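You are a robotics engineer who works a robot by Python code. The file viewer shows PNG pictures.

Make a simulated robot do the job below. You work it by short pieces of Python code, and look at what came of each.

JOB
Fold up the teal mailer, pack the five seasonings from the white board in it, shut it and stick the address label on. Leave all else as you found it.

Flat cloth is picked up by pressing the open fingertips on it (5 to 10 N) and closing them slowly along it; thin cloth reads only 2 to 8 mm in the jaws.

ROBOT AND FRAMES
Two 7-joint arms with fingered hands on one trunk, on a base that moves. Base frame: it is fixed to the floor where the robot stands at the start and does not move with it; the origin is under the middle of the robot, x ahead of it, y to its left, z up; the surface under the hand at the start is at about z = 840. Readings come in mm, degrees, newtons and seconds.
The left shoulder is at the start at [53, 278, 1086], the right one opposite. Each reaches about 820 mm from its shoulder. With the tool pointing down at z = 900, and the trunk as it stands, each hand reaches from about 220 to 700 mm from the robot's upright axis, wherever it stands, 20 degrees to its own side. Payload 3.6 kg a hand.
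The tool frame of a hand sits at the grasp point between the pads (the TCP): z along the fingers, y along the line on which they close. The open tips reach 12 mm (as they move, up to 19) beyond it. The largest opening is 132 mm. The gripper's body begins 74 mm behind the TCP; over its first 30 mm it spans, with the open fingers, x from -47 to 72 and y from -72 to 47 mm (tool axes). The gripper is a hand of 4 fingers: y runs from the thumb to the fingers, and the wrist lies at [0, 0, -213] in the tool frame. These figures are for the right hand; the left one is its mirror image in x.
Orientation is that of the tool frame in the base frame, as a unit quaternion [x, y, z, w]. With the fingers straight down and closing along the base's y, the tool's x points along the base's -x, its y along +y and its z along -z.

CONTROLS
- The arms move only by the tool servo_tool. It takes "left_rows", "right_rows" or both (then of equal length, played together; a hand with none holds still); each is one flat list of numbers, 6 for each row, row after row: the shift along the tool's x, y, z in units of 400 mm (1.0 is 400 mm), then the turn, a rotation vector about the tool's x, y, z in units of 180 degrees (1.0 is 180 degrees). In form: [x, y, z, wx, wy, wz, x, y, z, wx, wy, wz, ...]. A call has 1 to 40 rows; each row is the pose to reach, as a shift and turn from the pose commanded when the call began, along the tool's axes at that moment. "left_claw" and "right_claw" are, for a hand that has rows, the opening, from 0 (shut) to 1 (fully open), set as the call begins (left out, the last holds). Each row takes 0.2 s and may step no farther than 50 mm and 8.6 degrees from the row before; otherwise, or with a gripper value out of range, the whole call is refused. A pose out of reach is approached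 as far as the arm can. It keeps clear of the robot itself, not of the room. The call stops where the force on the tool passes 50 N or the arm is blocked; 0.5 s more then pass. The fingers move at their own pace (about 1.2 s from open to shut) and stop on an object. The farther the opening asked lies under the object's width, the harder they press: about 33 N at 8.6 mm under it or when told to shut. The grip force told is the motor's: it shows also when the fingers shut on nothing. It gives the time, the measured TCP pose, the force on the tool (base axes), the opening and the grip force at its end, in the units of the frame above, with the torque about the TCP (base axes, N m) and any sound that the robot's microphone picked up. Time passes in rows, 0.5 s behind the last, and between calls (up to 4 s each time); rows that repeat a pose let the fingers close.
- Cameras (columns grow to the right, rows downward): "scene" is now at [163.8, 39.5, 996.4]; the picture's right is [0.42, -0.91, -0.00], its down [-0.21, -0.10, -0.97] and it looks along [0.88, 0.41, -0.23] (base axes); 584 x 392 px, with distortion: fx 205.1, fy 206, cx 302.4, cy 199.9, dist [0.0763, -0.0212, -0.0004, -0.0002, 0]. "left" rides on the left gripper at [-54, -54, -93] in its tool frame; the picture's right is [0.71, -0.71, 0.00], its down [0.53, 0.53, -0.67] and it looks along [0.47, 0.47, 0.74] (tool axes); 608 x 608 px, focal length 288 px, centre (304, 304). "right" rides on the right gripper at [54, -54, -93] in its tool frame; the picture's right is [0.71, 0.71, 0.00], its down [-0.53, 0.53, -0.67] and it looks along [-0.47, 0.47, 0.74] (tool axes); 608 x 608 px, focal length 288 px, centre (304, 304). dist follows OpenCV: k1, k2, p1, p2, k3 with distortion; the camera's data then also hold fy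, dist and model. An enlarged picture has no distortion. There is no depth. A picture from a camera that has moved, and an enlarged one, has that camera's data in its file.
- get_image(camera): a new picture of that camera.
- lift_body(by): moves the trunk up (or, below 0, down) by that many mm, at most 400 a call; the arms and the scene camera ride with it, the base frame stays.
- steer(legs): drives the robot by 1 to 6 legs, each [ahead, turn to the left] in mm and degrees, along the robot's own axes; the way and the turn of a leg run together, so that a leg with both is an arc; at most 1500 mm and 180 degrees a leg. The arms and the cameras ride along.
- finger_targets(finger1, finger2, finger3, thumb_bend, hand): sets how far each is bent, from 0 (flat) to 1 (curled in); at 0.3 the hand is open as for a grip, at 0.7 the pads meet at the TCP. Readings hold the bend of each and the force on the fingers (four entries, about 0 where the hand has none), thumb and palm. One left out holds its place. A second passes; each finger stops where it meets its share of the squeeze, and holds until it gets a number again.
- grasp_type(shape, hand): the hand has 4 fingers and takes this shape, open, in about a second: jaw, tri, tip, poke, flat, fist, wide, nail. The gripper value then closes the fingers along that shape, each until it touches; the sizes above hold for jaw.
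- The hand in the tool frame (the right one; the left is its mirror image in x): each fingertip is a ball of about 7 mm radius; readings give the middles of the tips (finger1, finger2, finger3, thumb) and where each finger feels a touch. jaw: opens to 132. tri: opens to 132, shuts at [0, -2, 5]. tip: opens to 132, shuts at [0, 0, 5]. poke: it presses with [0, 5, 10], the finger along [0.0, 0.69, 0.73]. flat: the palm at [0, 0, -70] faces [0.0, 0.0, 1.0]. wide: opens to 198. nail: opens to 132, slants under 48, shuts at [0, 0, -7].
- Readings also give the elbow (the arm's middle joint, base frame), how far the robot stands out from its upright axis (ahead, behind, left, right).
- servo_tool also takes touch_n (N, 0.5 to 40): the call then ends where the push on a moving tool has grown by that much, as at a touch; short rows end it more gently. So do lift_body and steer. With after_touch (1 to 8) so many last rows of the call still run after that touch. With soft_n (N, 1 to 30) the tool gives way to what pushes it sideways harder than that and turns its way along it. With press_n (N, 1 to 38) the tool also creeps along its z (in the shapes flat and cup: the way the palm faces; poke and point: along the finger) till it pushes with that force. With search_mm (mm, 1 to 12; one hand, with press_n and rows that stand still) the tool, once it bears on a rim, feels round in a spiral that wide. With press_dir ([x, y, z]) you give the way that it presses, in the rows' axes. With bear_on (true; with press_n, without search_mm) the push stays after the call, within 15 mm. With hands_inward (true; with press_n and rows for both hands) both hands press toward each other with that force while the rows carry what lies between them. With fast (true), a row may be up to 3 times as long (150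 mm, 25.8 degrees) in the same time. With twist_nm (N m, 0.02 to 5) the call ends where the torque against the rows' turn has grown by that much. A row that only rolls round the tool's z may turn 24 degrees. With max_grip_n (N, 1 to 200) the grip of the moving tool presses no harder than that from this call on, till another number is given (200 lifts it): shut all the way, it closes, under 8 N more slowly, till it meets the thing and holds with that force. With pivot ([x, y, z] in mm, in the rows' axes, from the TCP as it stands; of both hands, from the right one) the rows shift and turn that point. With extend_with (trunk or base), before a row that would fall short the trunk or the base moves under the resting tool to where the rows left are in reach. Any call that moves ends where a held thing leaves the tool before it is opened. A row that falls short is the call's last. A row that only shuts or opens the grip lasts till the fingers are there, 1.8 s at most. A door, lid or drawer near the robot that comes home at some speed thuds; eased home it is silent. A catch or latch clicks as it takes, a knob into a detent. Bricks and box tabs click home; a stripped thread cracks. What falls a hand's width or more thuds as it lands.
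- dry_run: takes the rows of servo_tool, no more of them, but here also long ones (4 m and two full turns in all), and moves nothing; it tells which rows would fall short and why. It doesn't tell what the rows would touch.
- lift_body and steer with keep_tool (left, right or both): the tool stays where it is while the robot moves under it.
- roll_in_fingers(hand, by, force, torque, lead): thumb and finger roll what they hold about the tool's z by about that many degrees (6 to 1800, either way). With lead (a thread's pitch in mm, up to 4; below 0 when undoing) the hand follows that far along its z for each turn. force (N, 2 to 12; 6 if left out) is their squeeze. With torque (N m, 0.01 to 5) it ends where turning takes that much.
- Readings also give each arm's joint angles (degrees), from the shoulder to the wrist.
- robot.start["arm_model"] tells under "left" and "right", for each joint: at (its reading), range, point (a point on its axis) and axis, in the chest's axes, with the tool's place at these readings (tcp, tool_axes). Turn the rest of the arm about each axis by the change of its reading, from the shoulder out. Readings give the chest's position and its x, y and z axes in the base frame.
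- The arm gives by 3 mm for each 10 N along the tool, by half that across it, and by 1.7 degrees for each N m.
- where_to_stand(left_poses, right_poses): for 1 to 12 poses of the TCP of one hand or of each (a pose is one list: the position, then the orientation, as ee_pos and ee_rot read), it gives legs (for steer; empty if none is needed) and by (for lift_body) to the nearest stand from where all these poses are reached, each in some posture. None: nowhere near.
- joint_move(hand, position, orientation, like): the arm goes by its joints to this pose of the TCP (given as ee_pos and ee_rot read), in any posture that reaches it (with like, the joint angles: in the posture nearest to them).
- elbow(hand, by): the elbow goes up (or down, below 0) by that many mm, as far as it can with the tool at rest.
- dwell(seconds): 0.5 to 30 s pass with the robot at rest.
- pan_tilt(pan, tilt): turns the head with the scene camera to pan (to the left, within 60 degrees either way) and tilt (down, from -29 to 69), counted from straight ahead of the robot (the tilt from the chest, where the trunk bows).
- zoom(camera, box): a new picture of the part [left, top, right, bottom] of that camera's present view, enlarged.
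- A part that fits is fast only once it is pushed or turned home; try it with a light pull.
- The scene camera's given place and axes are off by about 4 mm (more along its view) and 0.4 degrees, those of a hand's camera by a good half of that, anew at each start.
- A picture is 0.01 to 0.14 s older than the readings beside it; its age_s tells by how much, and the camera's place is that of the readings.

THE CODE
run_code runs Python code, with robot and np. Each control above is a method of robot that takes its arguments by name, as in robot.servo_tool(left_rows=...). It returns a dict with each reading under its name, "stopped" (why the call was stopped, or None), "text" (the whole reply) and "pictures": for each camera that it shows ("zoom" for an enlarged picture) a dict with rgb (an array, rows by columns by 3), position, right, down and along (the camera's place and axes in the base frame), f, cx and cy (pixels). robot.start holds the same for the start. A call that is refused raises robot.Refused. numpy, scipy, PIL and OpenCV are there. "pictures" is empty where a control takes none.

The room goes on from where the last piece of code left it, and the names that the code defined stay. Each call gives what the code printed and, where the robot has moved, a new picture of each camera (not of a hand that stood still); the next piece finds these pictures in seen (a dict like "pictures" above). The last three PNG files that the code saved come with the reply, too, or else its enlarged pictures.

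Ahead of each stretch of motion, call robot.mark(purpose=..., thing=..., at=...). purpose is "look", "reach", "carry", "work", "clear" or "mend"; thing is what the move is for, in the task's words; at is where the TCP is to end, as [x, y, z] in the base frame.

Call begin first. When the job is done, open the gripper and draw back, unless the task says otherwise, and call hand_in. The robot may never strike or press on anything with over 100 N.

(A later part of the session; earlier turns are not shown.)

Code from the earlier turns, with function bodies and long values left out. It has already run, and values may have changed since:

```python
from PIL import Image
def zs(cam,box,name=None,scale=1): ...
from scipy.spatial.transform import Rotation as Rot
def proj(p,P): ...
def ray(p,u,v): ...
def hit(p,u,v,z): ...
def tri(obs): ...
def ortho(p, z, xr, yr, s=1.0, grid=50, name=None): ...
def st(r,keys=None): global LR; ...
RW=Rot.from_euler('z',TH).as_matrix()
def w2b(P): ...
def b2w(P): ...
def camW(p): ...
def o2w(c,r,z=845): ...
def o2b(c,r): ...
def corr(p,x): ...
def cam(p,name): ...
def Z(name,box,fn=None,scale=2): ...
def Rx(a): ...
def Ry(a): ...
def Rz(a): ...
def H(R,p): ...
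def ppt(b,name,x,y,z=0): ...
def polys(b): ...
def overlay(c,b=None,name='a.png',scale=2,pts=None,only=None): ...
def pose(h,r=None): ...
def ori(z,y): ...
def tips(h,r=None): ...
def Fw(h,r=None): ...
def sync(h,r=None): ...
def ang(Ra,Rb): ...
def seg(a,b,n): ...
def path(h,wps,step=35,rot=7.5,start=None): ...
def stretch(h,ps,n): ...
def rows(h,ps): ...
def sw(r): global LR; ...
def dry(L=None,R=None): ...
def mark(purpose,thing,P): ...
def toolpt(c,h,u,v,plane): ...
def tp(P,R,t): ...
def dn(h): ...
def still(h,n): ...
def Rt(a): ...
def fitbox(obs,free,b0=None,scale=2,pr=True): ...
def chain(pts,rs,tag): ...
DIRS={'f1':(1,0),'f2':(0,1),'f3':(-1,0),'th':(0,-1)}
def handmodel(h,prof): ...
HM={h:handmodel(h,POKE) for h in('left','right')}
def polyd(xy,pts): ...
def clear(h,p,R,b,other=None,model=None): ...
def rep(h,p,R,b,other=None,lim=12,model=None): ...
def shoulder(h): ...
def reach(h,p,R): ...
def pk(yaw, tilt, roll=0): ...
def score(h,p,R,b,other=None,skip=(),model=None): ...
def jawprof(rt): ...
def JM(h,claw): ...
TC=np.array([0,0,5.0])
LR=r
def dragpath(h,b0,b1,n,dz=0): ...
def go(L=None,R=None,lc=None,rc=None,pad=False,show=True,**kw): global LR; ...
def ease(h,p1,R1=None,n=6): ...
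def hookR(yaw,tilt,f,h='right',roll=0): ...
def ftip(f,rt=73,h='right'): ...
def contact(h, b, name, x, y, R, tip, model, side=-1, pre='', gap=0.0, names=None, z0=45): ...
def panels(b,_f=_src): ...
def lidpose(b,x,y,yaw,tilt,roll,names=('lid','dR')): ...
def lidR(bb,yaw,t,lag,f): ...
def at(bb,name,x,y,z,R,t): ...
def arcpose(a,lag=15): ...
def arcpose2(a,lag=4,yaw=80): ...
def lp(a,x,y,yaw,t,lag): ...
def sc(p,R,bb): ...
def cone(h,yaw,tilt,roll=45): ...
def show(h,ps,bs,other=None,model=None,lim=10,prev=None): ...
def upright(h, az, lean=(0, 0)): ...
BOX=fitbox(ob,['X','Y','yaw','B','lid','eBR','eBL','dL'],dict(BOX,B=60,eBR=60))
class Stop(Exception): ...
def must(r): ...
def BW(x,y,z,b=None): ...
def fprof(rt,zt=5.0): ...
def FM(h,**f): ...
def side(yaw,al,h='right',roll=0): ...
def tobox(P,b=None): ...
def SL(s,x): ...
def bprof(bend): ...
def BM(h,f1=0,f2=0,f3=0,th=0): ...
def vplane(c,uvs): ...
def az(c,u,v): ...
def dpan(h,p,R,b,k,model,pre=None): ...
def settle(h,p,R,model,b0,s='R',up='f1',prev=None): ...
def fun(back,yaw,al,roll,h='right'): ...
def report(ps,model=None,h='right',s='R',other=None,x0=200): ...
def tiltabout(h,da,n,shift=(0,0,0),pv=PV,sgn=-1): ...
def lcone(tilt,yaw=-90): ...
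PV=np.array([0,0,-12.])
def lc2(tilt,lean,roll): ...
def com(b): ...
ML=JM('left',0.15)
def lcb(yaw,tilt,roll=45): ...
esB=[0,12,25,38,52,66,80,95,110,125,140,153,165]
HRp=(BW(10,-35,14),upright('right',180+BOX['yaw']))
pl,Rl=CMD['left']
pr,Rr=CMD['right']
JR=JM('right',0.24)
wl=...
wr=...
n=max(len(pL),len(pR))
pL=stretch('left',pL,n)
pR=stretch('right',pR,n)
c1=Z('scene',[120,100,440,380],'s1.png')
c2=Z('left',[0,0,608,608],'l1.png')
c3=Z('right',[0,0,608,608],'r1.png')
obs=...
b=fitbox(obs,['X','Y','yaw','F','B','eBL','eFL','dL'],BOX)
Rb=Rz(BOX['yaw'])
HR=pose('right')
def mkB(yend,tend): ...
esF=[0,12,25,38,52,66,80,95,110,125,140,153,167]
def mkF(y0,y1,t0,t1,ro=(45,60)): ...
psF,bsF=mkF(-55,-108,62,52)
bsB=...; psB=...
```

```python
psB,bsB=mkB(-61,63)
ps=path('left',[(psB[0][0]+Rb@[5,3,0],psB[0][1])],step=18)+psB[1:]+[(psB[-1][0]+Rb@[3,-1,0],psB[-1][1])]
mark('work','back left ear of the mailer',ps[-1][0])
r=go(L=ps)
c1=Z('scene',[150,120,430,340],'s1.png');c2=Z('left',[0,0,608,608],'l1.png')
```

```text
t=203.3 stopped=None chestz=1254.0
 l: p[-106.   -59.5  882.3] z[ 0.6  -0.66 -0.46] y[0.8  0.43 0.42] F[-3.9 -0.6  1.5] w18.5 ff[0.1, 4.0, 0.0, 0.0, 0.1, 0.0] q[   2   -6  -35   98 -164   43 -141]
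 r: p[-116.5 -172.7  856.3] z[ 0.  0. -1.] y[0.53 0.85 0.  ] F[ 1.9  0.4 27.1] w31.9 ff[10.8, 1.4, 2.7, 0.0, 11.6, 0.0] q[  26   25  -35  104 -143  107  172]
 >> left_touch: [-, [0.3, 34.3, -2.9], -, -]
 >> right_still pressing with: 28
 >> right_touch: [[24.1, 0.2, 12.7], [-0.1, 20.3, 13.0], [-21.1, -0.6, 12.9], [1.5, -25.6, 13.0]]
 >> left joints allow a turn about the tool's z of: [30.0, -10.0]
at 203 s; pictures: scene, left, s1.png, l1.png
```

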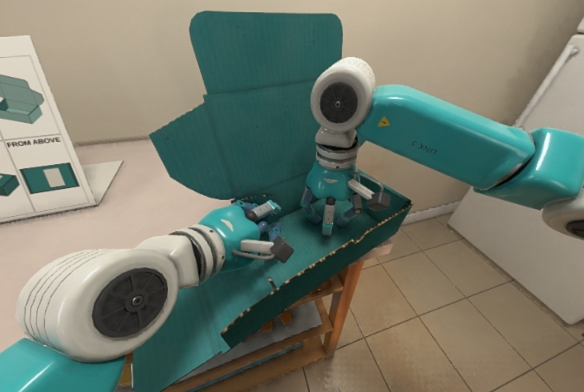

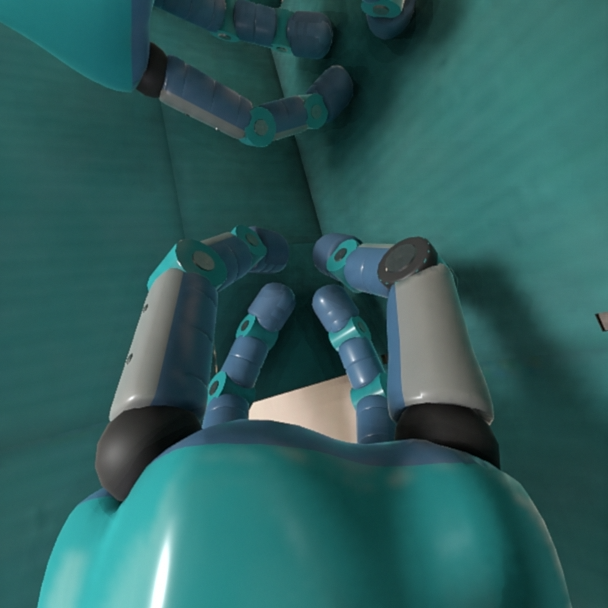

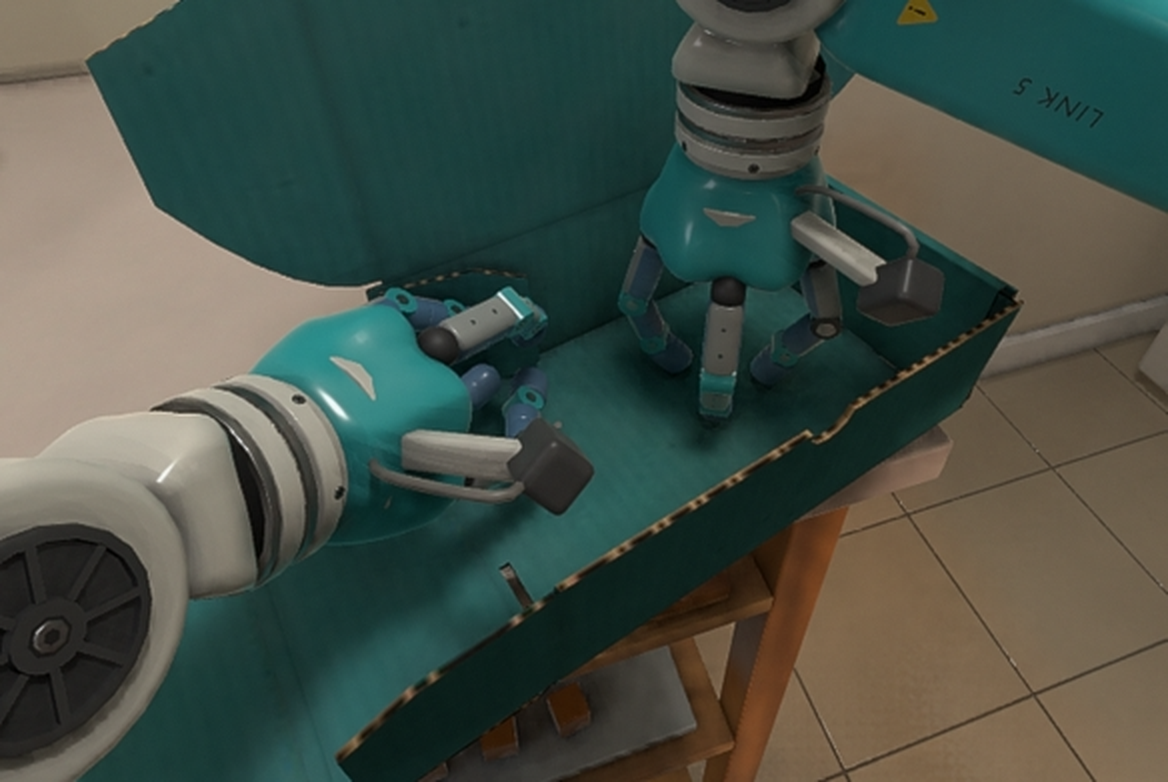

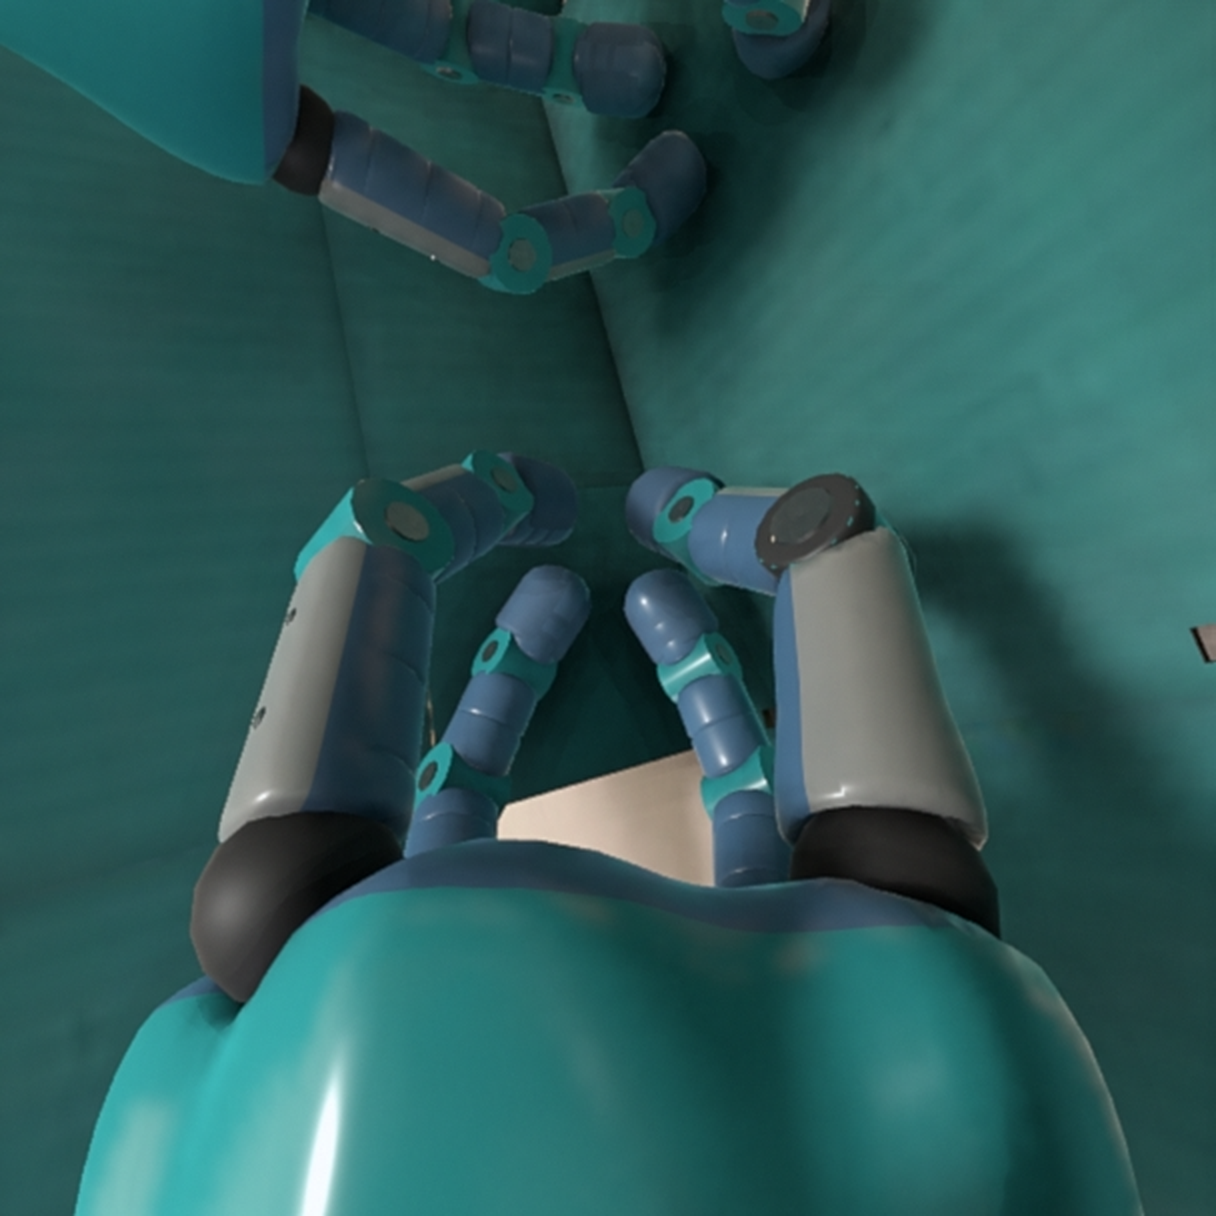

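```python
AM=robot.start['arm_model']
def fk(h,q,r=None):
    m=AM[h];T=np.eye(4);pts=[];axs=[]
    for i in range(7):
        a=np.array(m['axis'][i]);a=a/np.linalg.norm(a);c=np.array(m['point'][i])
        pts.append(T[:3,:3]@c+T[:3,3]);axs.append(T[:3,:3]@a)
        Rj=Rot.from_rotvec(a*np.radians(q[i]-m['at'][i])).as_matrix();A=np.eye(4);A[:3,:3]=Rj;A[:3,3]=c-Rj@c;T=T@A
    p=T[:3,:3]@np.array(m['tcp'])+T[:3,3];R=T[:3,:3]@np.array(m['tool_axes']).T
    return p,R,np.array(pts),np.array(axs)
def chestW(r=None):
    r=r or LR;return b2w(r['chest position']),RW.T@np.array(r['chest axes']).T
def fkW(h,q,ch=None):
    c,A=ch or chestW();p,R,pts,axs=fk(h,q);return c+A@p,A@R,c+pts@A.T,axs@A.T
for h in('left','right'):
    p,R,pts,_=fkW(h,LR[h+'_joint angles']);print(p.round(0),pose(h)[0].round(0),round(ang(R,pose(h)[1]),1),pts[3].round(0),b2w(LR[h+'_elbow']).round(0),AM[h]['range'])
def ik(h,p,R,q0,ch=None,margin=3,it=60):
    lim=np.array(AM[h]['range']);q=np.array(q0,float);lo,hi=lim[:,0]+margin,lim[:,1]-margin
    for _ in range(it):
        pp,RR,pts,axs=fkW(h,q,ch);e=np.r_[(p-pp)/200,Rot.from_matrix(R@RR.T).as_rotvec()]
        if np.linalg.norm(e)<1e-3: break
        J=np.vstack([np.cross(axs,pp-pts).T/200,axs.T]);fr=np.ones(7,bool)
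        for _2 in range(3):
            dq=np.zeros(7);dq[fr]=J[:,fr].T@np.linalg.solve(J[:,fr]@J[:,fr].T+2e-3*np.eye(6),e);dq=np.degrees(dq)
            bad=((q>=hi)&(dq>0))|((q<=lo)&(dq<0))
            if not bad.any(): break
            fr&=~bad
        q=np.clip(q+dq*min(1,20/max(1e-9,np.abs(dq).max())),lo,hi)
    return q,np.linalg.norm(e)
def postures(h,p,R,n=40,ch=None,seed=0):
    g=np.random.default_rng(seed);lim=np.array(AM[h]['range']);o=[]
    for _ in range(n):
        q,e=ik(h,p,R,lim[:,0]+(lim[:,1]-lim[:,0])*(0.15+0.7*g.random(7)),ch)
        if e<3e-3: o.append((round(float(np.minimum(q-lim[:,0],lim[:,1]-q).min())),q.round(0).astype(int).tolist(),fkW(h,q,ch)[2][3].round(0).tolist()))
    o.sort(key=lambda a:-a[0]);return o
for nm,P in(('now',pose('left')),('F0',psF[0]),('F6',psF[6]),('F12',psF[-1])):
    print(nm);[print('  ',a) for a in postures('left',*P,n=24)[:6]]
```

```text
[-107.  -60.  885.] [-106.  -59.  882.] 0.2 [-475.  236.  947.] [-471.  235.  946.] [[-66.0, 170.0], [-23.0, 147.0], [-147.0, 147.0], [2.0, 144.0], [-164.0, 164.0], [-115.0, 115.0], [-172.0, 172.0]]
[-118. -174.  858.] [-116. -173.  856.] 0.1 [-314. -378. 1008.] [-312. -378. 1008.] [[-66.0, 170.0], [-23.0, 147.0], [-147.0, 147.0], [2.0, 144.0], [-164.0, 164.0], [-115.0, 115.0], [-172.0, 172.0]]
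now
   (43, [33, 20, -71, 99, -6, -37, 112], [-322.0, 355.0, 1009.0])
   (41, [43, 23, -82, 99, -12, -39, 131], [-281.0, 359.0, 1045.0])
   (14, [-1, -9, -32, 98, 18, -44, 32], [-486.0, 219.0, 949.0])
   (7, [84, 12, -126, 99, -21, -55, -165], [-183.0, 254.0, 1206.0])
   (4, [-6, -19, -24, 97, 20, -47, 16], [-508.0, 169.0, 963.0])
   (4, [81, 13, -124, 99, -21, -54, -168], [-184.0, 265.0, 1198.0])
F0
   (21, [-33, 4, -45, 123, 4, -36, 20], [-667.0, 265.0, 982.0])
   (21, [-34, 3, -44, 123, 6, -36, 17], [-671.0, 258.0, 985.0])
   (20, [-2, 26, -70, 124, -28, -46, 85], [-518.0, 393.0, 962.0])
   (20, [-11, 22, -63, 124, -23, -41, 71], [-562.0, 371.0, 959.0])
   (19, [34, 29, -102, 125, 145, 69, -54], [-334.0, 398.0, 1017.0])
   (12, [-46, -11, -37, 123, 22, -41, -14], [-696.0, 176.0, 1022.0])
F6
   (31, [-1, 10, -35, 113, 43, -60, 14], [-493.0, 319.0, 944.0])
   (29, [45, 39, -87, 115, 9, -24, 98], [-288.0, 436.0, 1082.0])
   (23, [20, 31, -60, 114, -141, 37, -133], [-388.0, 419.0, 998.0])
   (22, [22, 32, -62, 114, -142, 35, -130], [-379.0, 423.0, 1004.0])
   (18, [-9, -5, -25, 113, 39, -71, -1], [-529.0, 245.0, 945.0])
   (17, [68, 35, -112, 115, -29, -29, 155], [-216.0, 393.0, 1166.0])
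F12
   (37, [77, 22, -110, 97, 41, -2, 91], [-187.0, 313.0, 1195.0])
   (29, [20, 6, -43, 96, 56, -69, 12], [-380.0, 292.0, 968.0])
   (24, [16, 1, -37, 96, 51, -75, 7], [-401.0, 267.0, 960.0])
   (18, [38, 20, -65, 97, -111, 46, -154], [-296.0, 351.0, 1029.0])
   (17, [36, 19, -63, 97, -112, 48, -155], [-305.0, 348.0, 1020.0])
   (15, [80, 21, -113, 97, 149, 2, -15], [-184.0, 306.0, 1204.0])
at 203 s; pictures: none, as the robot has not moved
```

```python
BOX['eBL']=86
psF,bsF=mkF(-52,-110,62,52,ro=(128,135))
show('left',psF,bsF,other=HR,model=ML,lim=12,prev=psF[0])
link=[(BW(27,98,52),lcb(-68,62,66)),(BW(14,128,62),lcb(-74,61,80)),(BW(-12,172,64),lcb(-72,61,98)),(BW(-52,212,56),lcb(-64,62,114)),(BW(-96,216,46),lcb(-56,62,126)),(psF[0][0]+Rb@[-14,10,0],psF[0][1])]
pl=path('left',link,step=26,rot=8.2);print(len(pl))
show('left',pl,[dict(BOX,eBL=100)]*len(pl),other=HR,model=ML,lim=12)
d=dry(L=pl+psF)
```

```text
[-275.   -3.  880.] 0 0 342 eFL/f1d:-0.0 eFL/f1m:6.5 eFL/f2d:6.7
[-264.    3.  882.] 12 5 337 eFL/f1d:-0.3 eFL/f1m:7.9 eFL/f2d:8.0
[-252.    7.  883.] 13 5 336 eFL/f1d:-0.4 eFL/f2d:9.5 eFL/f1m:9.7
[-239.    8.  884.] 13 5 339 eFL/f1d:-0.1 eFL/f2d:10.9 eFL/f1m:11.6
[-224.    5.  886.] 15 5 348 eFL/f1d:-0.4 eFL/thd:8.8 eFL/f2d:11.6
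[-211.   -2.  887.] 15 5 361 eFL/f1d:-0.5 eFL/thd:5.3
[-200.  -12.  888.] 15 5 377 eFL/f1d:-0.3 eFL/thd:1.9
[-192.  -23.  888.] 14 5 393 eFL/thd:-0.1 eFL/f1d:1.9
[-187.  -34.  889.] 12 4 406 eFL/thd:-0.1 eFL/f1d:6.4 eFL/f3d:12.0
[-185.  -47.  889.] 13 4 419 eFL/thd:-0.1 eBL/f2m:8.6 eFL/f1d:10.5 eFL/f3d:10.9 eBL/f2p:11.7
[-186.  -60.  888.] 13 5 431 eBL/f2p:-1.2 eBL/f2m:-0.5 eFL/thd:-0.3 eFL/f3d:9.3 eFL/thm:9.4 eFL/thp:11.0
[-190.  -71.  888.] 12 4 441 eFL/thd:-0.5 eBL/f2p:0.1 eBL/f2m:2.4 eFL/thm:6.3 eFL/f3d:7.6 eFL/thp:8.0
[-197.  -82.  887.] 13 4 448 eFL/thd:-0.3 eFL/thm:3.0 eBL/f2p:4.8 eFL/thp:5.5 eFL/f3d:5.8 F/thp:6.7 F/thm:7.4
15
[-116.  -52.  890.] 16 3 423 eBL/f2m:-8.3 eBL/f3m:-8.1 eBL/f3d:-7.1 eBL/f2p:-2.3 eBL/thm:-1.7 eBL/f2d:0.4 eBL/thd:2.3
[-130.  -44.  894.] 16 3 412 eBL/f3d:-7.3 eBL/f2d:-6.7 eBL/f2m:-6.6 eBL/f1m:-3.7 eBL/thd:-3.5 eBL/thm:-3.0 eBL/f1d:-2.7
[-140.  -31.  898.] 17 6 399 eBL/f2d:-5.3 eBL/f1d:-4.9 eBL/thd:-1.0 eBL/f3d:2.5 eBL/f1m:4.2 eBL/f2m:9.6 eBL/thm:11.5
[-150.  -18.  904.] 17 6 388 eBL/f1d:3.7 eBL/f2d:10.8
[-161.   -5.  904.] 17 6 376 
[-173.    7.  905.] 17 6 363 
[-185.   19.  906.] 17 6 351 
[-201.   29.  903.] 19 7 339 
[-217.   39.  900.] 19 7 329 
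[-233.   49.  898.] 19 7 319 
[-248.   47.  894.] 15 6 316 eFL/thd:5.1
[-262.   45.  891.] 15 6 315 eFL/thd:5.5
[-277.   43.  888.] 15 6 314 
[-284.   24.  884.] 21 3 324 eFL/f1d:4.2
[-291.    4.  880.] 21 3 336 
left hand would fall short: row 14, 15, 16, 17 (row 14: the arm would meet the robot's body; short by 10.0 mm and 1.0 degrees; another posture of the arm reaches the last pose; with extend_with the robot looks for a place from which the rows are in reach)
left fingertips at the last pose, as now bent (base frame): [[429.0, -193.0, 888.0], [423.0, -180.0, 871.0], [402.0, -184.0, 869.0], [406.0, -197.0, 888.0]]
at 203 s; pictures: scene
```

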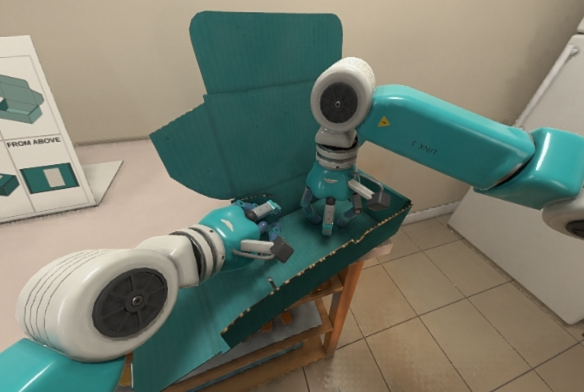

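```python
def lrole(R,rt=73):
    T={k:np.array([-dx*rt,dy*rt,5.0]) for k,(dx,dy) in DIRS.items()};w={k:R@v for k,v in T.items()}
    ks=sorted(w,key=lambda k:-w[k][2]);ex=Rz(BOX['yaw'])@[1,0,0]
    u=sorted(ks[:2],key=lambda k:w[k]@ex);l=sorted(ks[2:],key=lambda k:w[k]@ex)
    return dict(uf=u[0],ub=u[1],lf=l[0],lb=l[1]),T
def clamp(al,roll,y=128,z=22,x=0,yaw=-90):
    R=lcb(yaw,90-al,roll);ro,T=lrole(R);return tp(BW(x,y,z),R,(T[ro['lf']]+T[ro['lb']])/2),R
def liftpose(roll,yaw=-68,al=22):
    R=lcb(yaw,90-al,roll);ro,T=lrole(R);return tp(BW(-45,240,-12),R,T[ro['ub']]),R
def brief(h,P,n=50):
    o=postures(h,*P,n=n);seen_=[]
    for m,q,e in o:
        key=(q[5]>0,round((q[4]+q[6])/300),round(e[2]/70))
        if key in seen_ or m<8: continue
        seen_.append(key);print('    ',m,q,e)
for roll in(45,135):
    for nm,P in(('F0',mkF(-72,-105,62,52,ro=(roll,roll))[0][0]),('lift',liftpose(roll)),('c6',clamp(6,roll)),('c55',clamp(55,roll))):
        print(roll,nm,P[0].round(0));brief('left',P)
```

```text
45 F0 [-275.   -2.  880.]
     21 [-28, 3, -36, 123, 32, -51, -6] [-638.0, 272.0, 968.0]
     19 [32, 37, -94, 125, -26, -43, 112] [-345.0, 442.0, 1036.0]
     17 [45, 35, -106, 125, 147, 50, -51] [-290.0, 422.0, 1069.0]
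     16 [68, 23, -129, 124, -36, -67, 156] [-209.0, 337.0, 1140.0]
     10 [-38, -13, -27, 123, -146, 62, 154] [-660.0, 180.0, 998.0]
45 lift [-288.   68.  784.]
     39 [-9, 36, -59, 105, -17, -2, 72] [-552.0, 443.0, 989.0]
     38 [30, 41, -108, 106, 107, 42, -22] [-367.0, 460.0, 1036.0]
     29 [-8, 36, -60, 105, 135, 3, -78] [-546.0, 447.0, 990.0]
     19 [21, 43, -96, 106, -76, -32, 153] [-409.0, 471.0, 1023.0]
     10 [-10, 35, -57, 105, -154, 2, -151] [-558.0, 439.0, 988.0]
45 c6 [-163.  -21.  915.]
     47 [34, 35, -75, 97, 6, 13, 80] [-326.0, 430.0, 1042.0]
     47 [49, 37, -94, 97, 60, 23, 36] [-273.0, 423.0, 1090.0]
     46 [13, 23, -46, 96, 106, -31, -38] [-418.0, 385.0, 972.0]
     45 [23, 30, -60, 97, -50, 19, 127] [-374.0, 415.0, 1003.0]
     27 [1, 4, -24, 96, 83, -55, -35] [-479.0, 294.0, 944.0]
     27 [42, 37, -86, 97, -137, -17, -131] [-295.0, 429.0, 1069.0]
     26 [51, 36, -97, 97, -116, -25, -146] [-265.0, 420.0, 1098.0]
     25 [69, 30, -122, 97, 88, 46, 25] [-209.0, 369.0, 1161.0]
     17 [73, 27, -128, 97, -87, -51, -155] [-199.0, 350.0, 1175.0]
45 c55 [-155.  -59.  897.]
     43 [69, 24, -90, 101, 54, -41, 67] [-200.0, 335.0, 1160.0]
     38 [86, 21, -109, 101, 49, -25, 89] [-177.0, 295.0, 1240.0]
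     37 [56, 23, -77, 101, -127, 52, -124] [-230.0, 344.0, 1104.0]
     36 [36, 13, -55, 101, 43, -71, 36] [-303.0, 317.0, 1015.0]
     34 [50, 21, -70, 101, -130, 58, -130] [-250.0, 341.0, 1074.0]
     23 [93, 18, -117, 101, -141, 19, -73] [-175.0, 268.0, 1273.0]
     22 [31, 9, -49, 100, -141, 76, -150] [-327.0, 299.0, 996.0]
135 F0 [-275.   -2.  880.]
     21 [-27, 6, -37, 123, 31, -49, 88] [-633.0, 284.0, 966.0]
     20 [62, 27, -123, 124, -36, -62, -121] [-226.0, 366.0, 1120.0]
     19 [40, 36, -101, 125, -30, -47, -148] [-313.0, 432.0, 1054.0]
     15 [-25, 7, -38, 123, -149, 48, -90] [-628.0, 293.0, 964.0]
     12 [35, 37, -97, 125, 152, 45, 26] [-332.0, 439.0, 1043.0]
     10 [8, 34, -70, 125, -5, -36, 162] [-458.0, 435.0, 986.0]
135 lift [-288.   68.  784.]
     39 [-20, 26, -43, 105, -103, 15, -122] [-608.0, 396.0, 980.0]
     39 [-25, 20, -36, 105, 77, -24, 52] [-632.0, 363.0, 977.0]
     38 [10, 42, -83, 106, 103, 22, 57] [-458.0, 473.0, 1011.0]
     38 [1, 40, -72, 106, -76, -13, -130] [-501.0, 465.0, 1000.0]
     38 [24, 42, -101, 106, -75, -36, -115] [-393.0, 468.0, 1028.0]
135 c6 [-163.  -21.  915.]
     47 [17, 26, -52, 97, 114, -26, 48] [-401.0, 399.0, 983.0]
     47 [51, 36, -98, 97, -115, -25, -57] [-264.0, 419.0, 1099.0]
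     46 [49, 37, -95, 97, 61, 23, 126] [-271.0, 423.0, 1092.0]
     42 [15, 25, -49, 97, -71, 28, -130] [-410.0, 392.0, 977.0]
     42 [46, 37, -91, 97, 54, 20, 130] [-281.0, 426.0, 1082.0]
     28 [1, 5, -25, 96, -96, 55, -125] [-478.0, 297.0, 944.0]
     27 [1, 4, -24, 96, 83, -56, 55] [-480.0, 292.0, 943.0]
     18 [40, 36, -83, 97, -146, -16, -34] [-304.0, 430.0, 1061.0]
135 c55 [-155.  -59.  897.]
     38 [39, 15, -58, 101, 45, -68, 129] [-290.0, 325.0, 1027.0]
     38 [64, 24, -85, 101, -126, 45, -27] [-210.0, 340.0, 1140.0]
     37 [81, 23, -103, 101, -127, 30, -9] [-182.0, 311.0, 1216.0]
     34 [33, 11, -52, 100, 42, -74, 123] [-315.0, 308.0, 1005.0]
     33 [46, 19, -65, 101, -131, 62, -44] [-265.0, 337.0, 1055.0]
     28 [55, 22, -75, 101, 52, -54, 144] [-236.0, 343.0, 1095.0]
     28 [91, 19, -114, 101, -136, 21, 10] [-175.0, 278.0, 1262.0]
     24 [32, 10, -50, 100, -140, 75, -58] [-322.0, 303.0, 1000.0]
     15 [107, 8, -132, 100, -14, -14, -94] [-188.0, 201.0, 1324.0]
     8 [13, -15, -27, 99, 18, -92, 93] [-419.0, 191.0, 969.0]
at 203 s; pictures: none, as the robot has not moved
```

```python
print(esB,esF,TC,PV,DIRS)
print(AM['left']['range'])
S=robot.get_image(camera='scene')['pictures']['scene']
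overlay(S,dict(BOX,eBL=168),'a.png',scale=2.4)
Lc=robot.get_image(camera='left')['pictures']['left']
overlay(Lc,dict(BOX,eBL=168),'b.png',scale=1.6)
Rc=robot.get_image(camera='right')['pictures']['right']
overlay(Rc,dict(BOX,eBL=168),'c.png',scale=1.6)
```

```text
[0, 12, 25, 38, 52, 66, 80, 95, 110, 125, 140, 153, 165] [0, 12, 25, 38, 52, 66, 80, 95, 110, 125, 140, 153, 167] [0. 0. 5.] [  0.   0. -12.] {'f1': (1, 0), 'f2': (0, 1), 'f3': (-1, 0), 'th': (0, -1)}
[[-66.0, 170.0], [-23.0, 147.0], [-147.0, 147.0], [2.0, 144.0], [-164.0, 164.0], [-115.0, 115.0], [-172.0, 172.0]]
at 203 s; pictures: a.png, b.png, c.png
```

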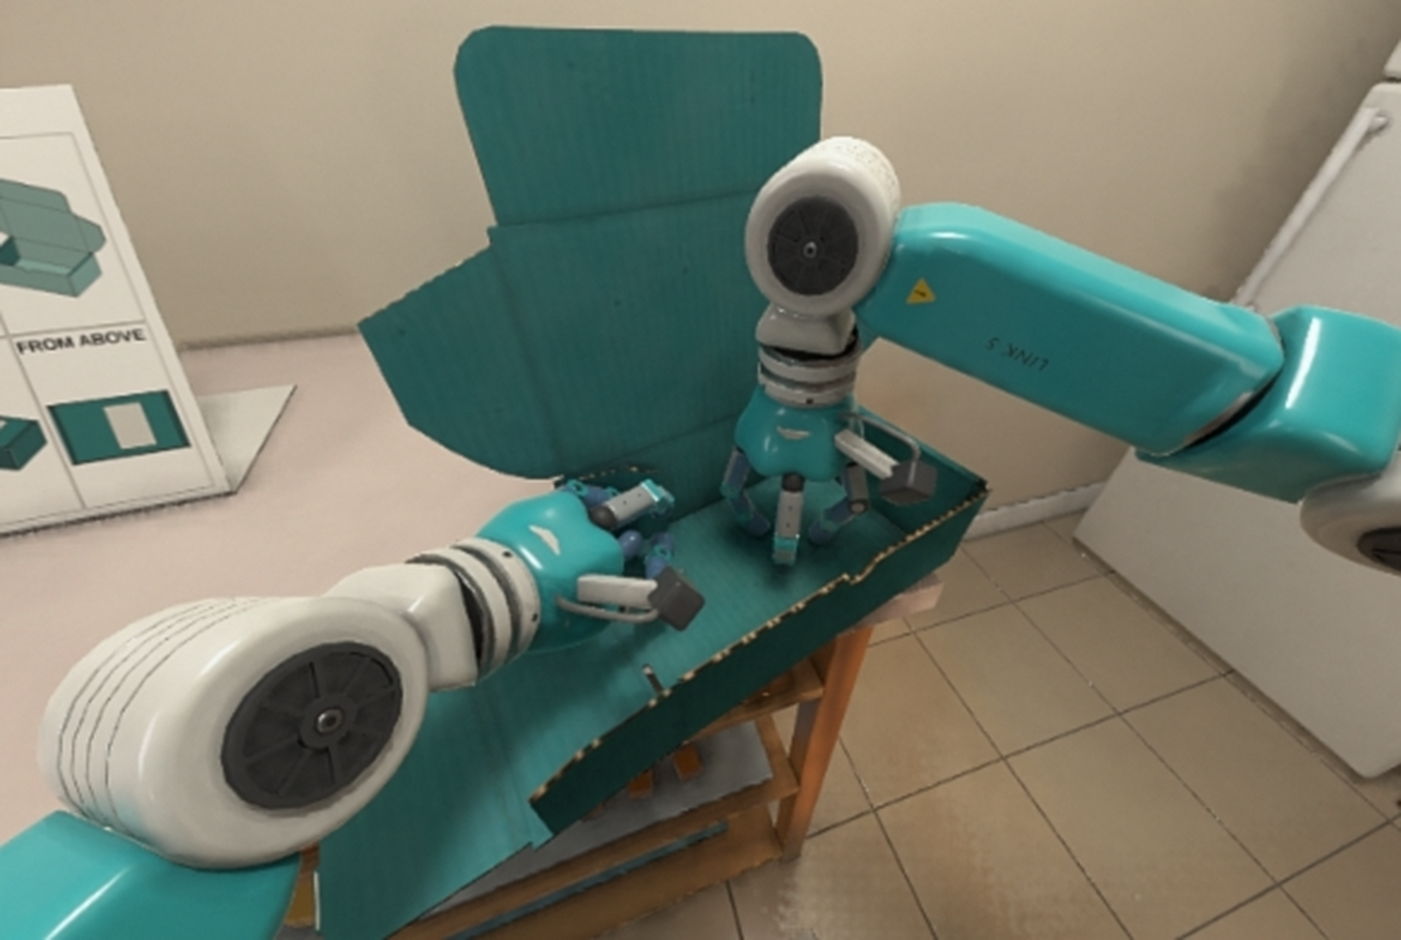

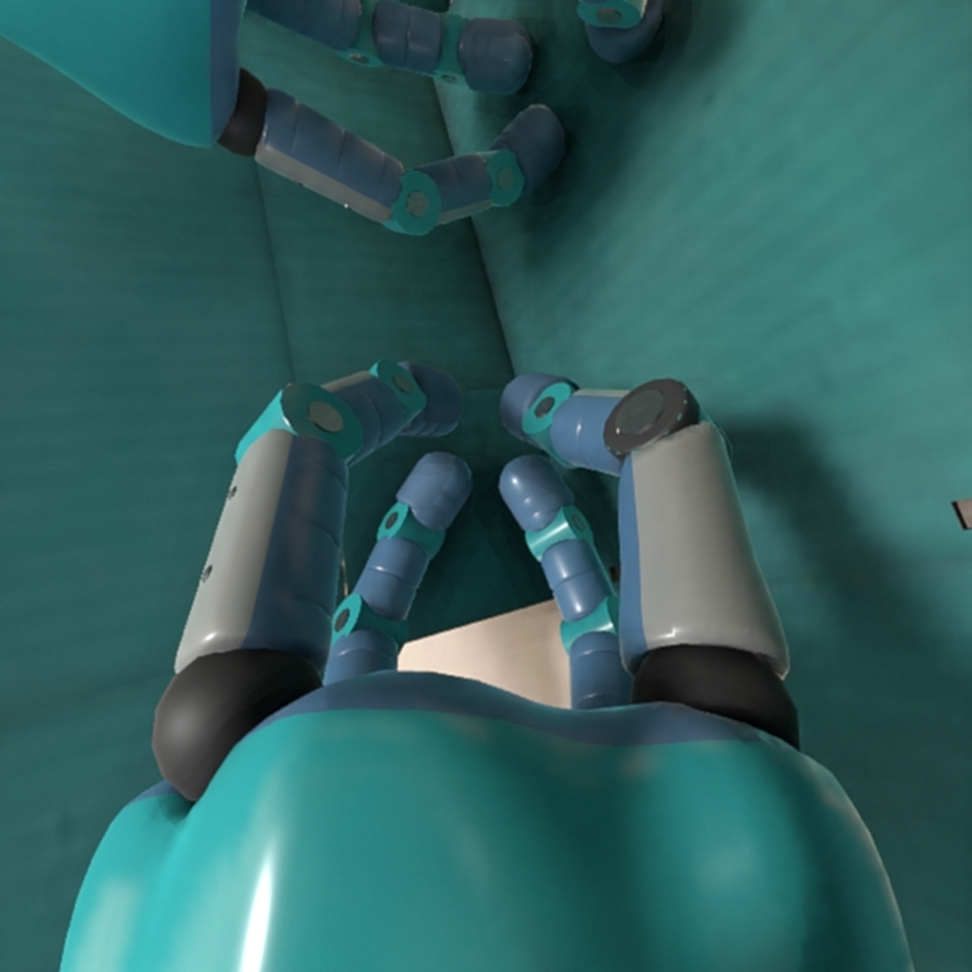

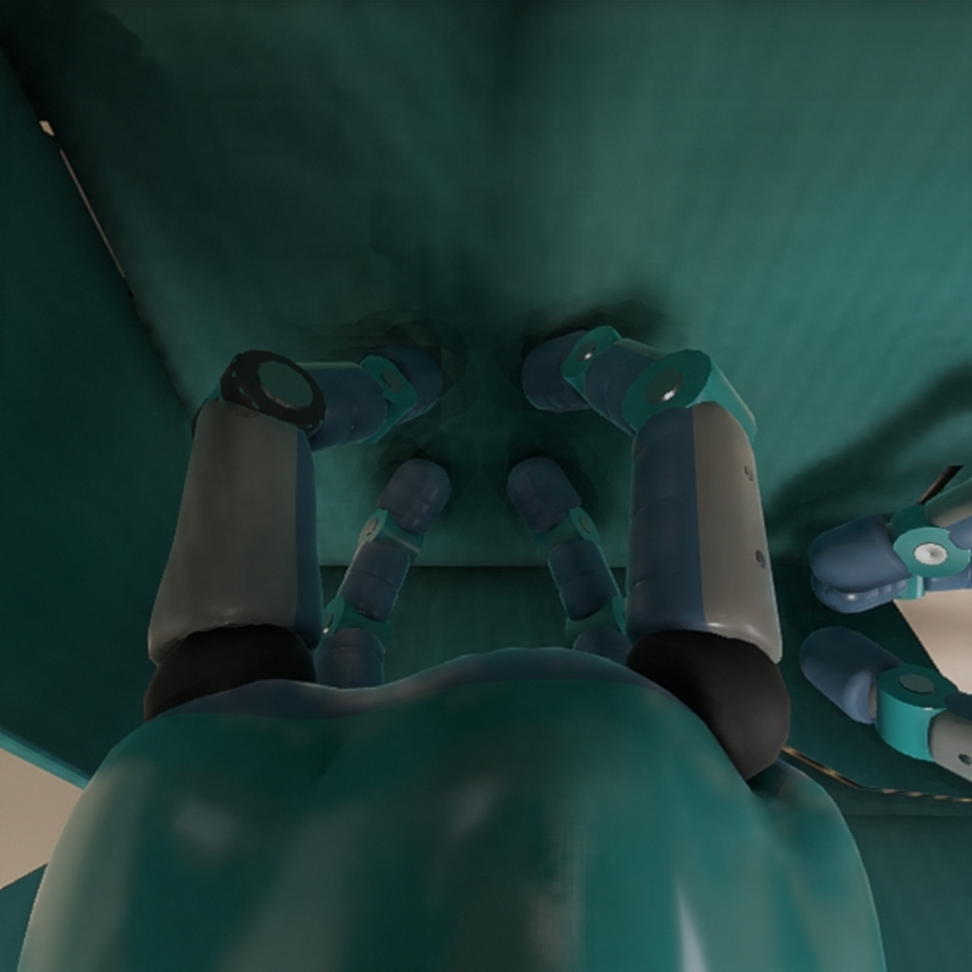

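```python
print([(tobox(w[0]).round(0).tolist()) for w in link])
def mkF2(y0,y1,t0,t1,ro,ym=-88,ye=167,xe=-115):
    o=[];bs=[]
    for e in esF:
        bb=dict(BOX,eBL=85,eFL=e);R=lcb(np.interp(e,[0,90,165],[y0,ym,y1]),np.interp(e,[0,90,165],[t0,58,t1]),np.interp(e,[0,120],ro))
        o.append((contact('left',bb,'eFL',xe,ye,R,TC,ML),R));bs.append(bb)
    return o,bs
for y0,t0,ro in[(-76,60,135),(-80,50,135),(-72,45,135),(-80,55,90)]:
    psF,bsF=mkF2(y0,-104,t0,58,(ro,ro))
    pts_=[(27,98,52),(14,128,62),(-12,172,64),(-52,212,56),(-96,216,46)]
    n=len(pts_);lk=[]
    for i,P in enumerate(pts_):
        t=(i+1)/n;R=lcb(-61+(y0+61)*t,63+(t0-63)*t,62+(ro-62)*t);lk.append((tp(BW(*P),R,TC),R))
    full=path('left',lk+[(psF[0][0]+Rb@[-8,0,0],psF[0][1])],step=45,rot=8.4)+psF
    print('==',y0,t0,ro,len(full))
    dry(L=full)
```

```text
[[27.0, 98.0, 52.0], [14.0, 128.0, 62.0], [-12.0, 172.0, 64.0], [-52.0, 212.0, 56.0], [-96.0, 216.0, 46.0], [-119.0, 180.0, 39.0]]
== -76 60 135 25
every row is in reach
left fingertips at the last pose, as now bent (base frame): [[429.0, -191.0, 889.0], [422.0, -180.0, 871.0], [402.0, -187.0, 869.0], [406.0, -198.0, 889.0]]
== -80 50 135 25
every row is in reach
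left fingertips at the last pose, as now bent (base frame): [[429.0, -191.0, 889.0], [422.0, -180.0, 871.0], [402.0, -187.0, 869.0], [406.0, -198.0, 889.0]]
== -72 45 135 25
left hand would fall short: row 11, 12, 13 (row 11: joint 5 at its end (1 is at the shoulder); short by 16.0 mm and 0.0 degrees; another posture of the arm reaches the last pose; with extend_with the robot looks for a place from which the rows are in reach)
left fingertips at the last pose, as now bent (base frame): [[429.0, -191.0, 889.0], [422.0, -180.0, 871.0], [402.0, -187.0, 869.0], [406.0, -198.0, 889.0]]
== -80 55 90 22
every row is in reach
left fingertips at the last pose, as now bent (base frame): [[424.0, -192.0, 894.0], [433.0, -178.0, 880.0], [417.0, -175.0, 865.0], [405.0, -188.0, 880.0]]
at 203 s; pictures: scene
```

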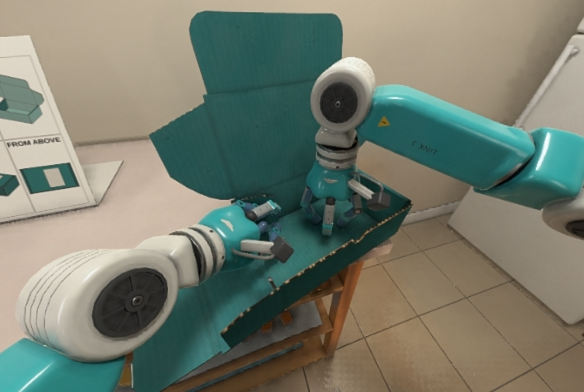

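```python
y0,t0,ro=-76,60,135
psF,bsF=mkF2(y0,-104,t0,58,(ro,ro))
pts_=[(27,98,52),(14,128,62),(-12,172,64),(-52,212,58),(-96,218,48)]
n=len(pts_);lk=[]
for i,P in enumerate(pts_):
    t=(i+1)/n;R=lcb(-61+(y0+61)*t,63+(t0-63)*t,62+(ro-62)*t);lk.append((tp(BW(*P),R,TC),R))
lkp=path('left',lk+[(psF[0][0]+Rb@[-8,0,0],psF[0][1])],step=45,rot=8.4)
HR=pose('right')
show('left',lkp,[dict(BOX,eBL=e) for e in [150,120,100,90]+[86]*20],HR,ML,lim=14)
print()
show('left',psF,bsF,HR,ML,lim=14,prev=lkp[-1])
print([tobox(p+R@TC).round(0).tolist() for p,R in psF])
```

```text
[-118.  -50.  892.] 19 7 420 eBL/f2d:2.9 eBL/f1d:11.7 eBL/f3d:13.9
[-133.  -40.  896.] 19 7 405 eBL/f1d:-2.8 eBL/f2d:0.8 eBL/thd:6.2 eBL/f3d:9.6 eBL/f1m:12.9
[-143.  -27.  901.] 17 7 391 eBL/f1d:-6.0 eBL/thd:0.9 eBL/f2d:2.3 eBL/f3d:6.5 eBL/f1m:9.0
[-152.  -14.  906.] 17 7 377 eBL/f1d:0.4 eBL/thd:7.7 eBL/f2d:9.5 eBL/f3d:9.9
[-170.    5.  907.] 26 7 360 
[-187.   23.  908.] 26 7 345 
[-211.   38.  905.] 28 7 331 
[-235.   53.  902.] 28 7 319 
[-257.   51.  897.] 23 7 313 eFL/thd:11.8
[-279.   49.  892.] 23 7 310 
[-282.   22.  886.] 28 0 320 eFL/f1d:0.4 eFL/f2d:10.9 eFL/f1m:12.0
[-285.   -4.  880.] 28 0 333 eFL/f1m:6.3 eFL/f1d:9.9 eFL/f1p:11.4

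[-277.   -3.  880.] 8 0 335 eFL/f1m:-0.1 eFL/f1d:2.6 eFL/f2d:7.7 eFL/f2m:9.7 eFL/f1p:10.2
[-264.    4.  882.] 14 2 338 eFL/f1d:-0.2 eFL/f1m:1.3 eFL/f2d:6.9 eFL/f2m:11.7 eFL/f1p:12.3
[-252.    8.  883.] 13 2 342 eFL/f1d:-0.5 eFL/f1m:4.8 eFL/f2d:8.6
[-239.    9.  884.] 13 2 348 eFL/f1d:-0.2 eFL/f1m:8.1 eFL/f2d:10.4
[-225.    6.  886.] 15 2 358 eFL/f1d:-0.4 eFL/f1m:10.8 eFL/f2d:11.6 eFL/thd:11.8
[-211.   -1.  887.] 15 2 369 eFL/f1d:-0.5 eFL/thd:7.2 eFL/f2d:12.2 eFL/f1m:12.7
[-200.  -11.  888.] 15 2 381 eFL/f1d:-0.1 eFL/thd:2.6 eFL/f2d:12.8 eFL/f1m:13.9
[-192.  -23.  888.] 14 2 393 eFL/thd:-0.2 eFL/f1d:2.2 eFL/f3d:12.2
[-188.  -34.  889.] 12 3 405 eFL/thd:-0.1 eFL/f1d:7.1 eFL/f3d:11.3 eFL/thm:13.8 eBL/f1m:13.9
[-186.  -47.  888.] 13 3 417 eFL/thd:-0.1 eFL/f3d:9.7 eBL/f2m:10.4 eFL/f1d:11.7 eFL/thm:12.8 eBL/f2p:13.5 eBL/f1m:14.0
[-187.  -60.  888.] 13 3 427 eFL/thd:-0.1 eBL/f2p:2.0 eBL/f2m:2.7 eFL/f3d:7.8 eFL/thm:9.4 eFL/thp:10.5
[-191.  -71.  887.] 12 3 435 eFL/thd:-0.1 eBL/f2p:3.4 eBL/f2m:4.2 eFL/f3d:5.9 eFL/thm:6.0 eFL/thp:7.0 F/thp:13.0
[-198.  -82.  886.] 13 3 441 eFL/thd:-0.2 eFL/thm:1.8 eFL/f3d:3.4 eFL/thp:3.6 F/thp:4.7 F/thm:5.4 eFL/f3p:6.3
[[-105.0, 167.0, 36.0], [-92.0, 171.0, 38.0], [-79.0, 172.0, 39.0], [-66.0, 170.0, 40.0], [-53.0, 164.0, 42.0], [-42.0, 154.0, 43.0], [-33.0, 142.0, 44.0], [-29.0, 128.0, 44.0], [-27.0, 116.0, 44.0], [-28.0, 104.0, 44.0], [-32.0, 91.0, 44.0], [-39.0, 81.0, 43.0], [-48.0, 72.0, 42.0]]
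at 203 s; pictures: none, as the robot has not moved
```

```python
mark('work','teal mailer: fold the front-left ear in',psF[-1][0])
r=go(L=lkp+psF+[psF[-1]])
S=cam(r['pictures']['scene'],'scene') if r['pictures'] else None
print(r['pictures'].keys())
S=cam(robot.get_image(camera='scene')['pictures']['scene'],'scene')
overlay(S,dict(BOX,eBL=86,eFL=167),'a.png',scale=2.4)
Rc=cam(robot.get_image(camera='right')['pictures']['right'],'right')
overlay(Rc,dict(BOX,eBL=86,eFL=167),'c.png',scale=1.6)
```

```text
t=208.9 stopped=None chestz=1253.9
 l: p[-198.6  -80.7  883.3] z[-0.02 -0.85 -0.53] y[ 0.71  0.36 -0.6 ] F[2.3 1.7 1. ] w19.3 ff[0.0, 0.1, 0.0, 0.0, 2.0, 0.1] q[   6   -7  -28   97 -132   77 -107]
 r: p[-119.  -171.4  854.9] z[ 0.    0.01 -1.  ] y[0.52 0.85 0.01] F[-3.1  0.5 27.6] w30.4 ff[12.4, 4.1, 4.3, 0.0, 7.1, 0.0] q[  26   25  -35  104 -143  107  172]
 >> left_touch: [-, -, -, [5.0, -39.9, -19.7]]
 >> right_still pressing with: 28
 >> right_touch: [[22.3, -0.2, 13.5], [0.7, 22.1, 13.3], [-19.5, -0.6, 12.5], [-0.2, -24.2, 12.6]]
 >> left joints allow a turn about the tool's z of: [170.0, 0.0]
dict_keys([])
at 209 s; pictures: scene, left, a.png, c.png
```

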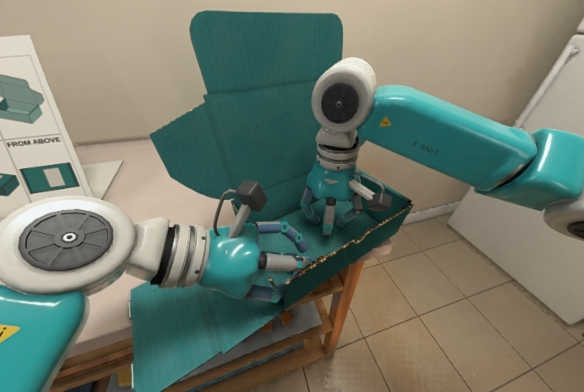

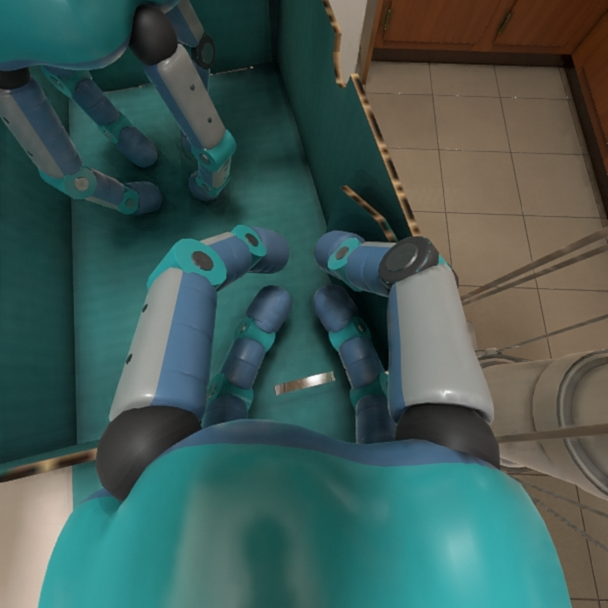

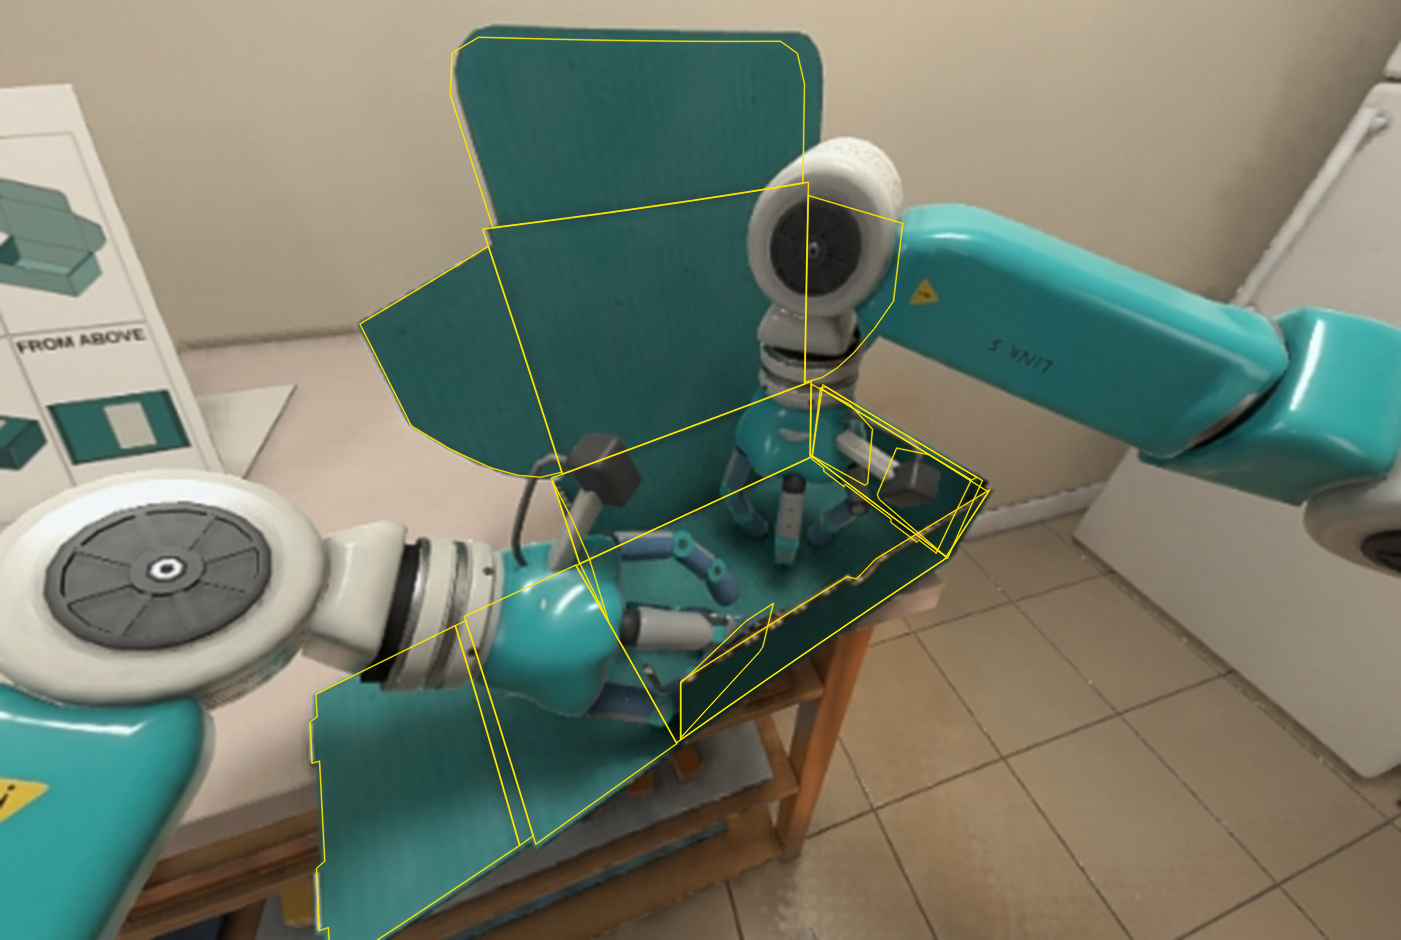

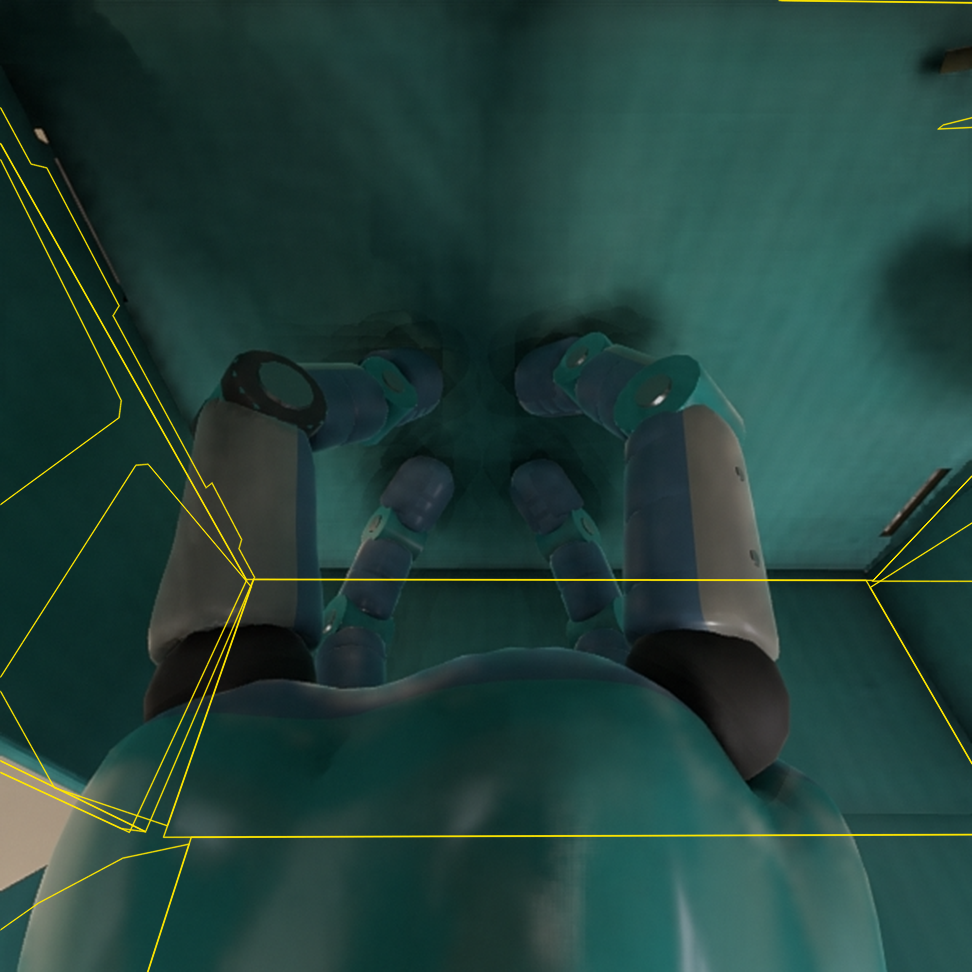

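```python
Lc=cam(robot.get_image(camera='left')['pictures']['left'],'left')
overlay(Lc,dict(BOX,eBL=86,eFL=167),'b.png',scale=2)
Image.fromarray(Lc['rgb']).resize((1216,1216),Image.LANCZOS).save('c.png')
```

```text
at 209 s; pictures: b.png, c.png
```

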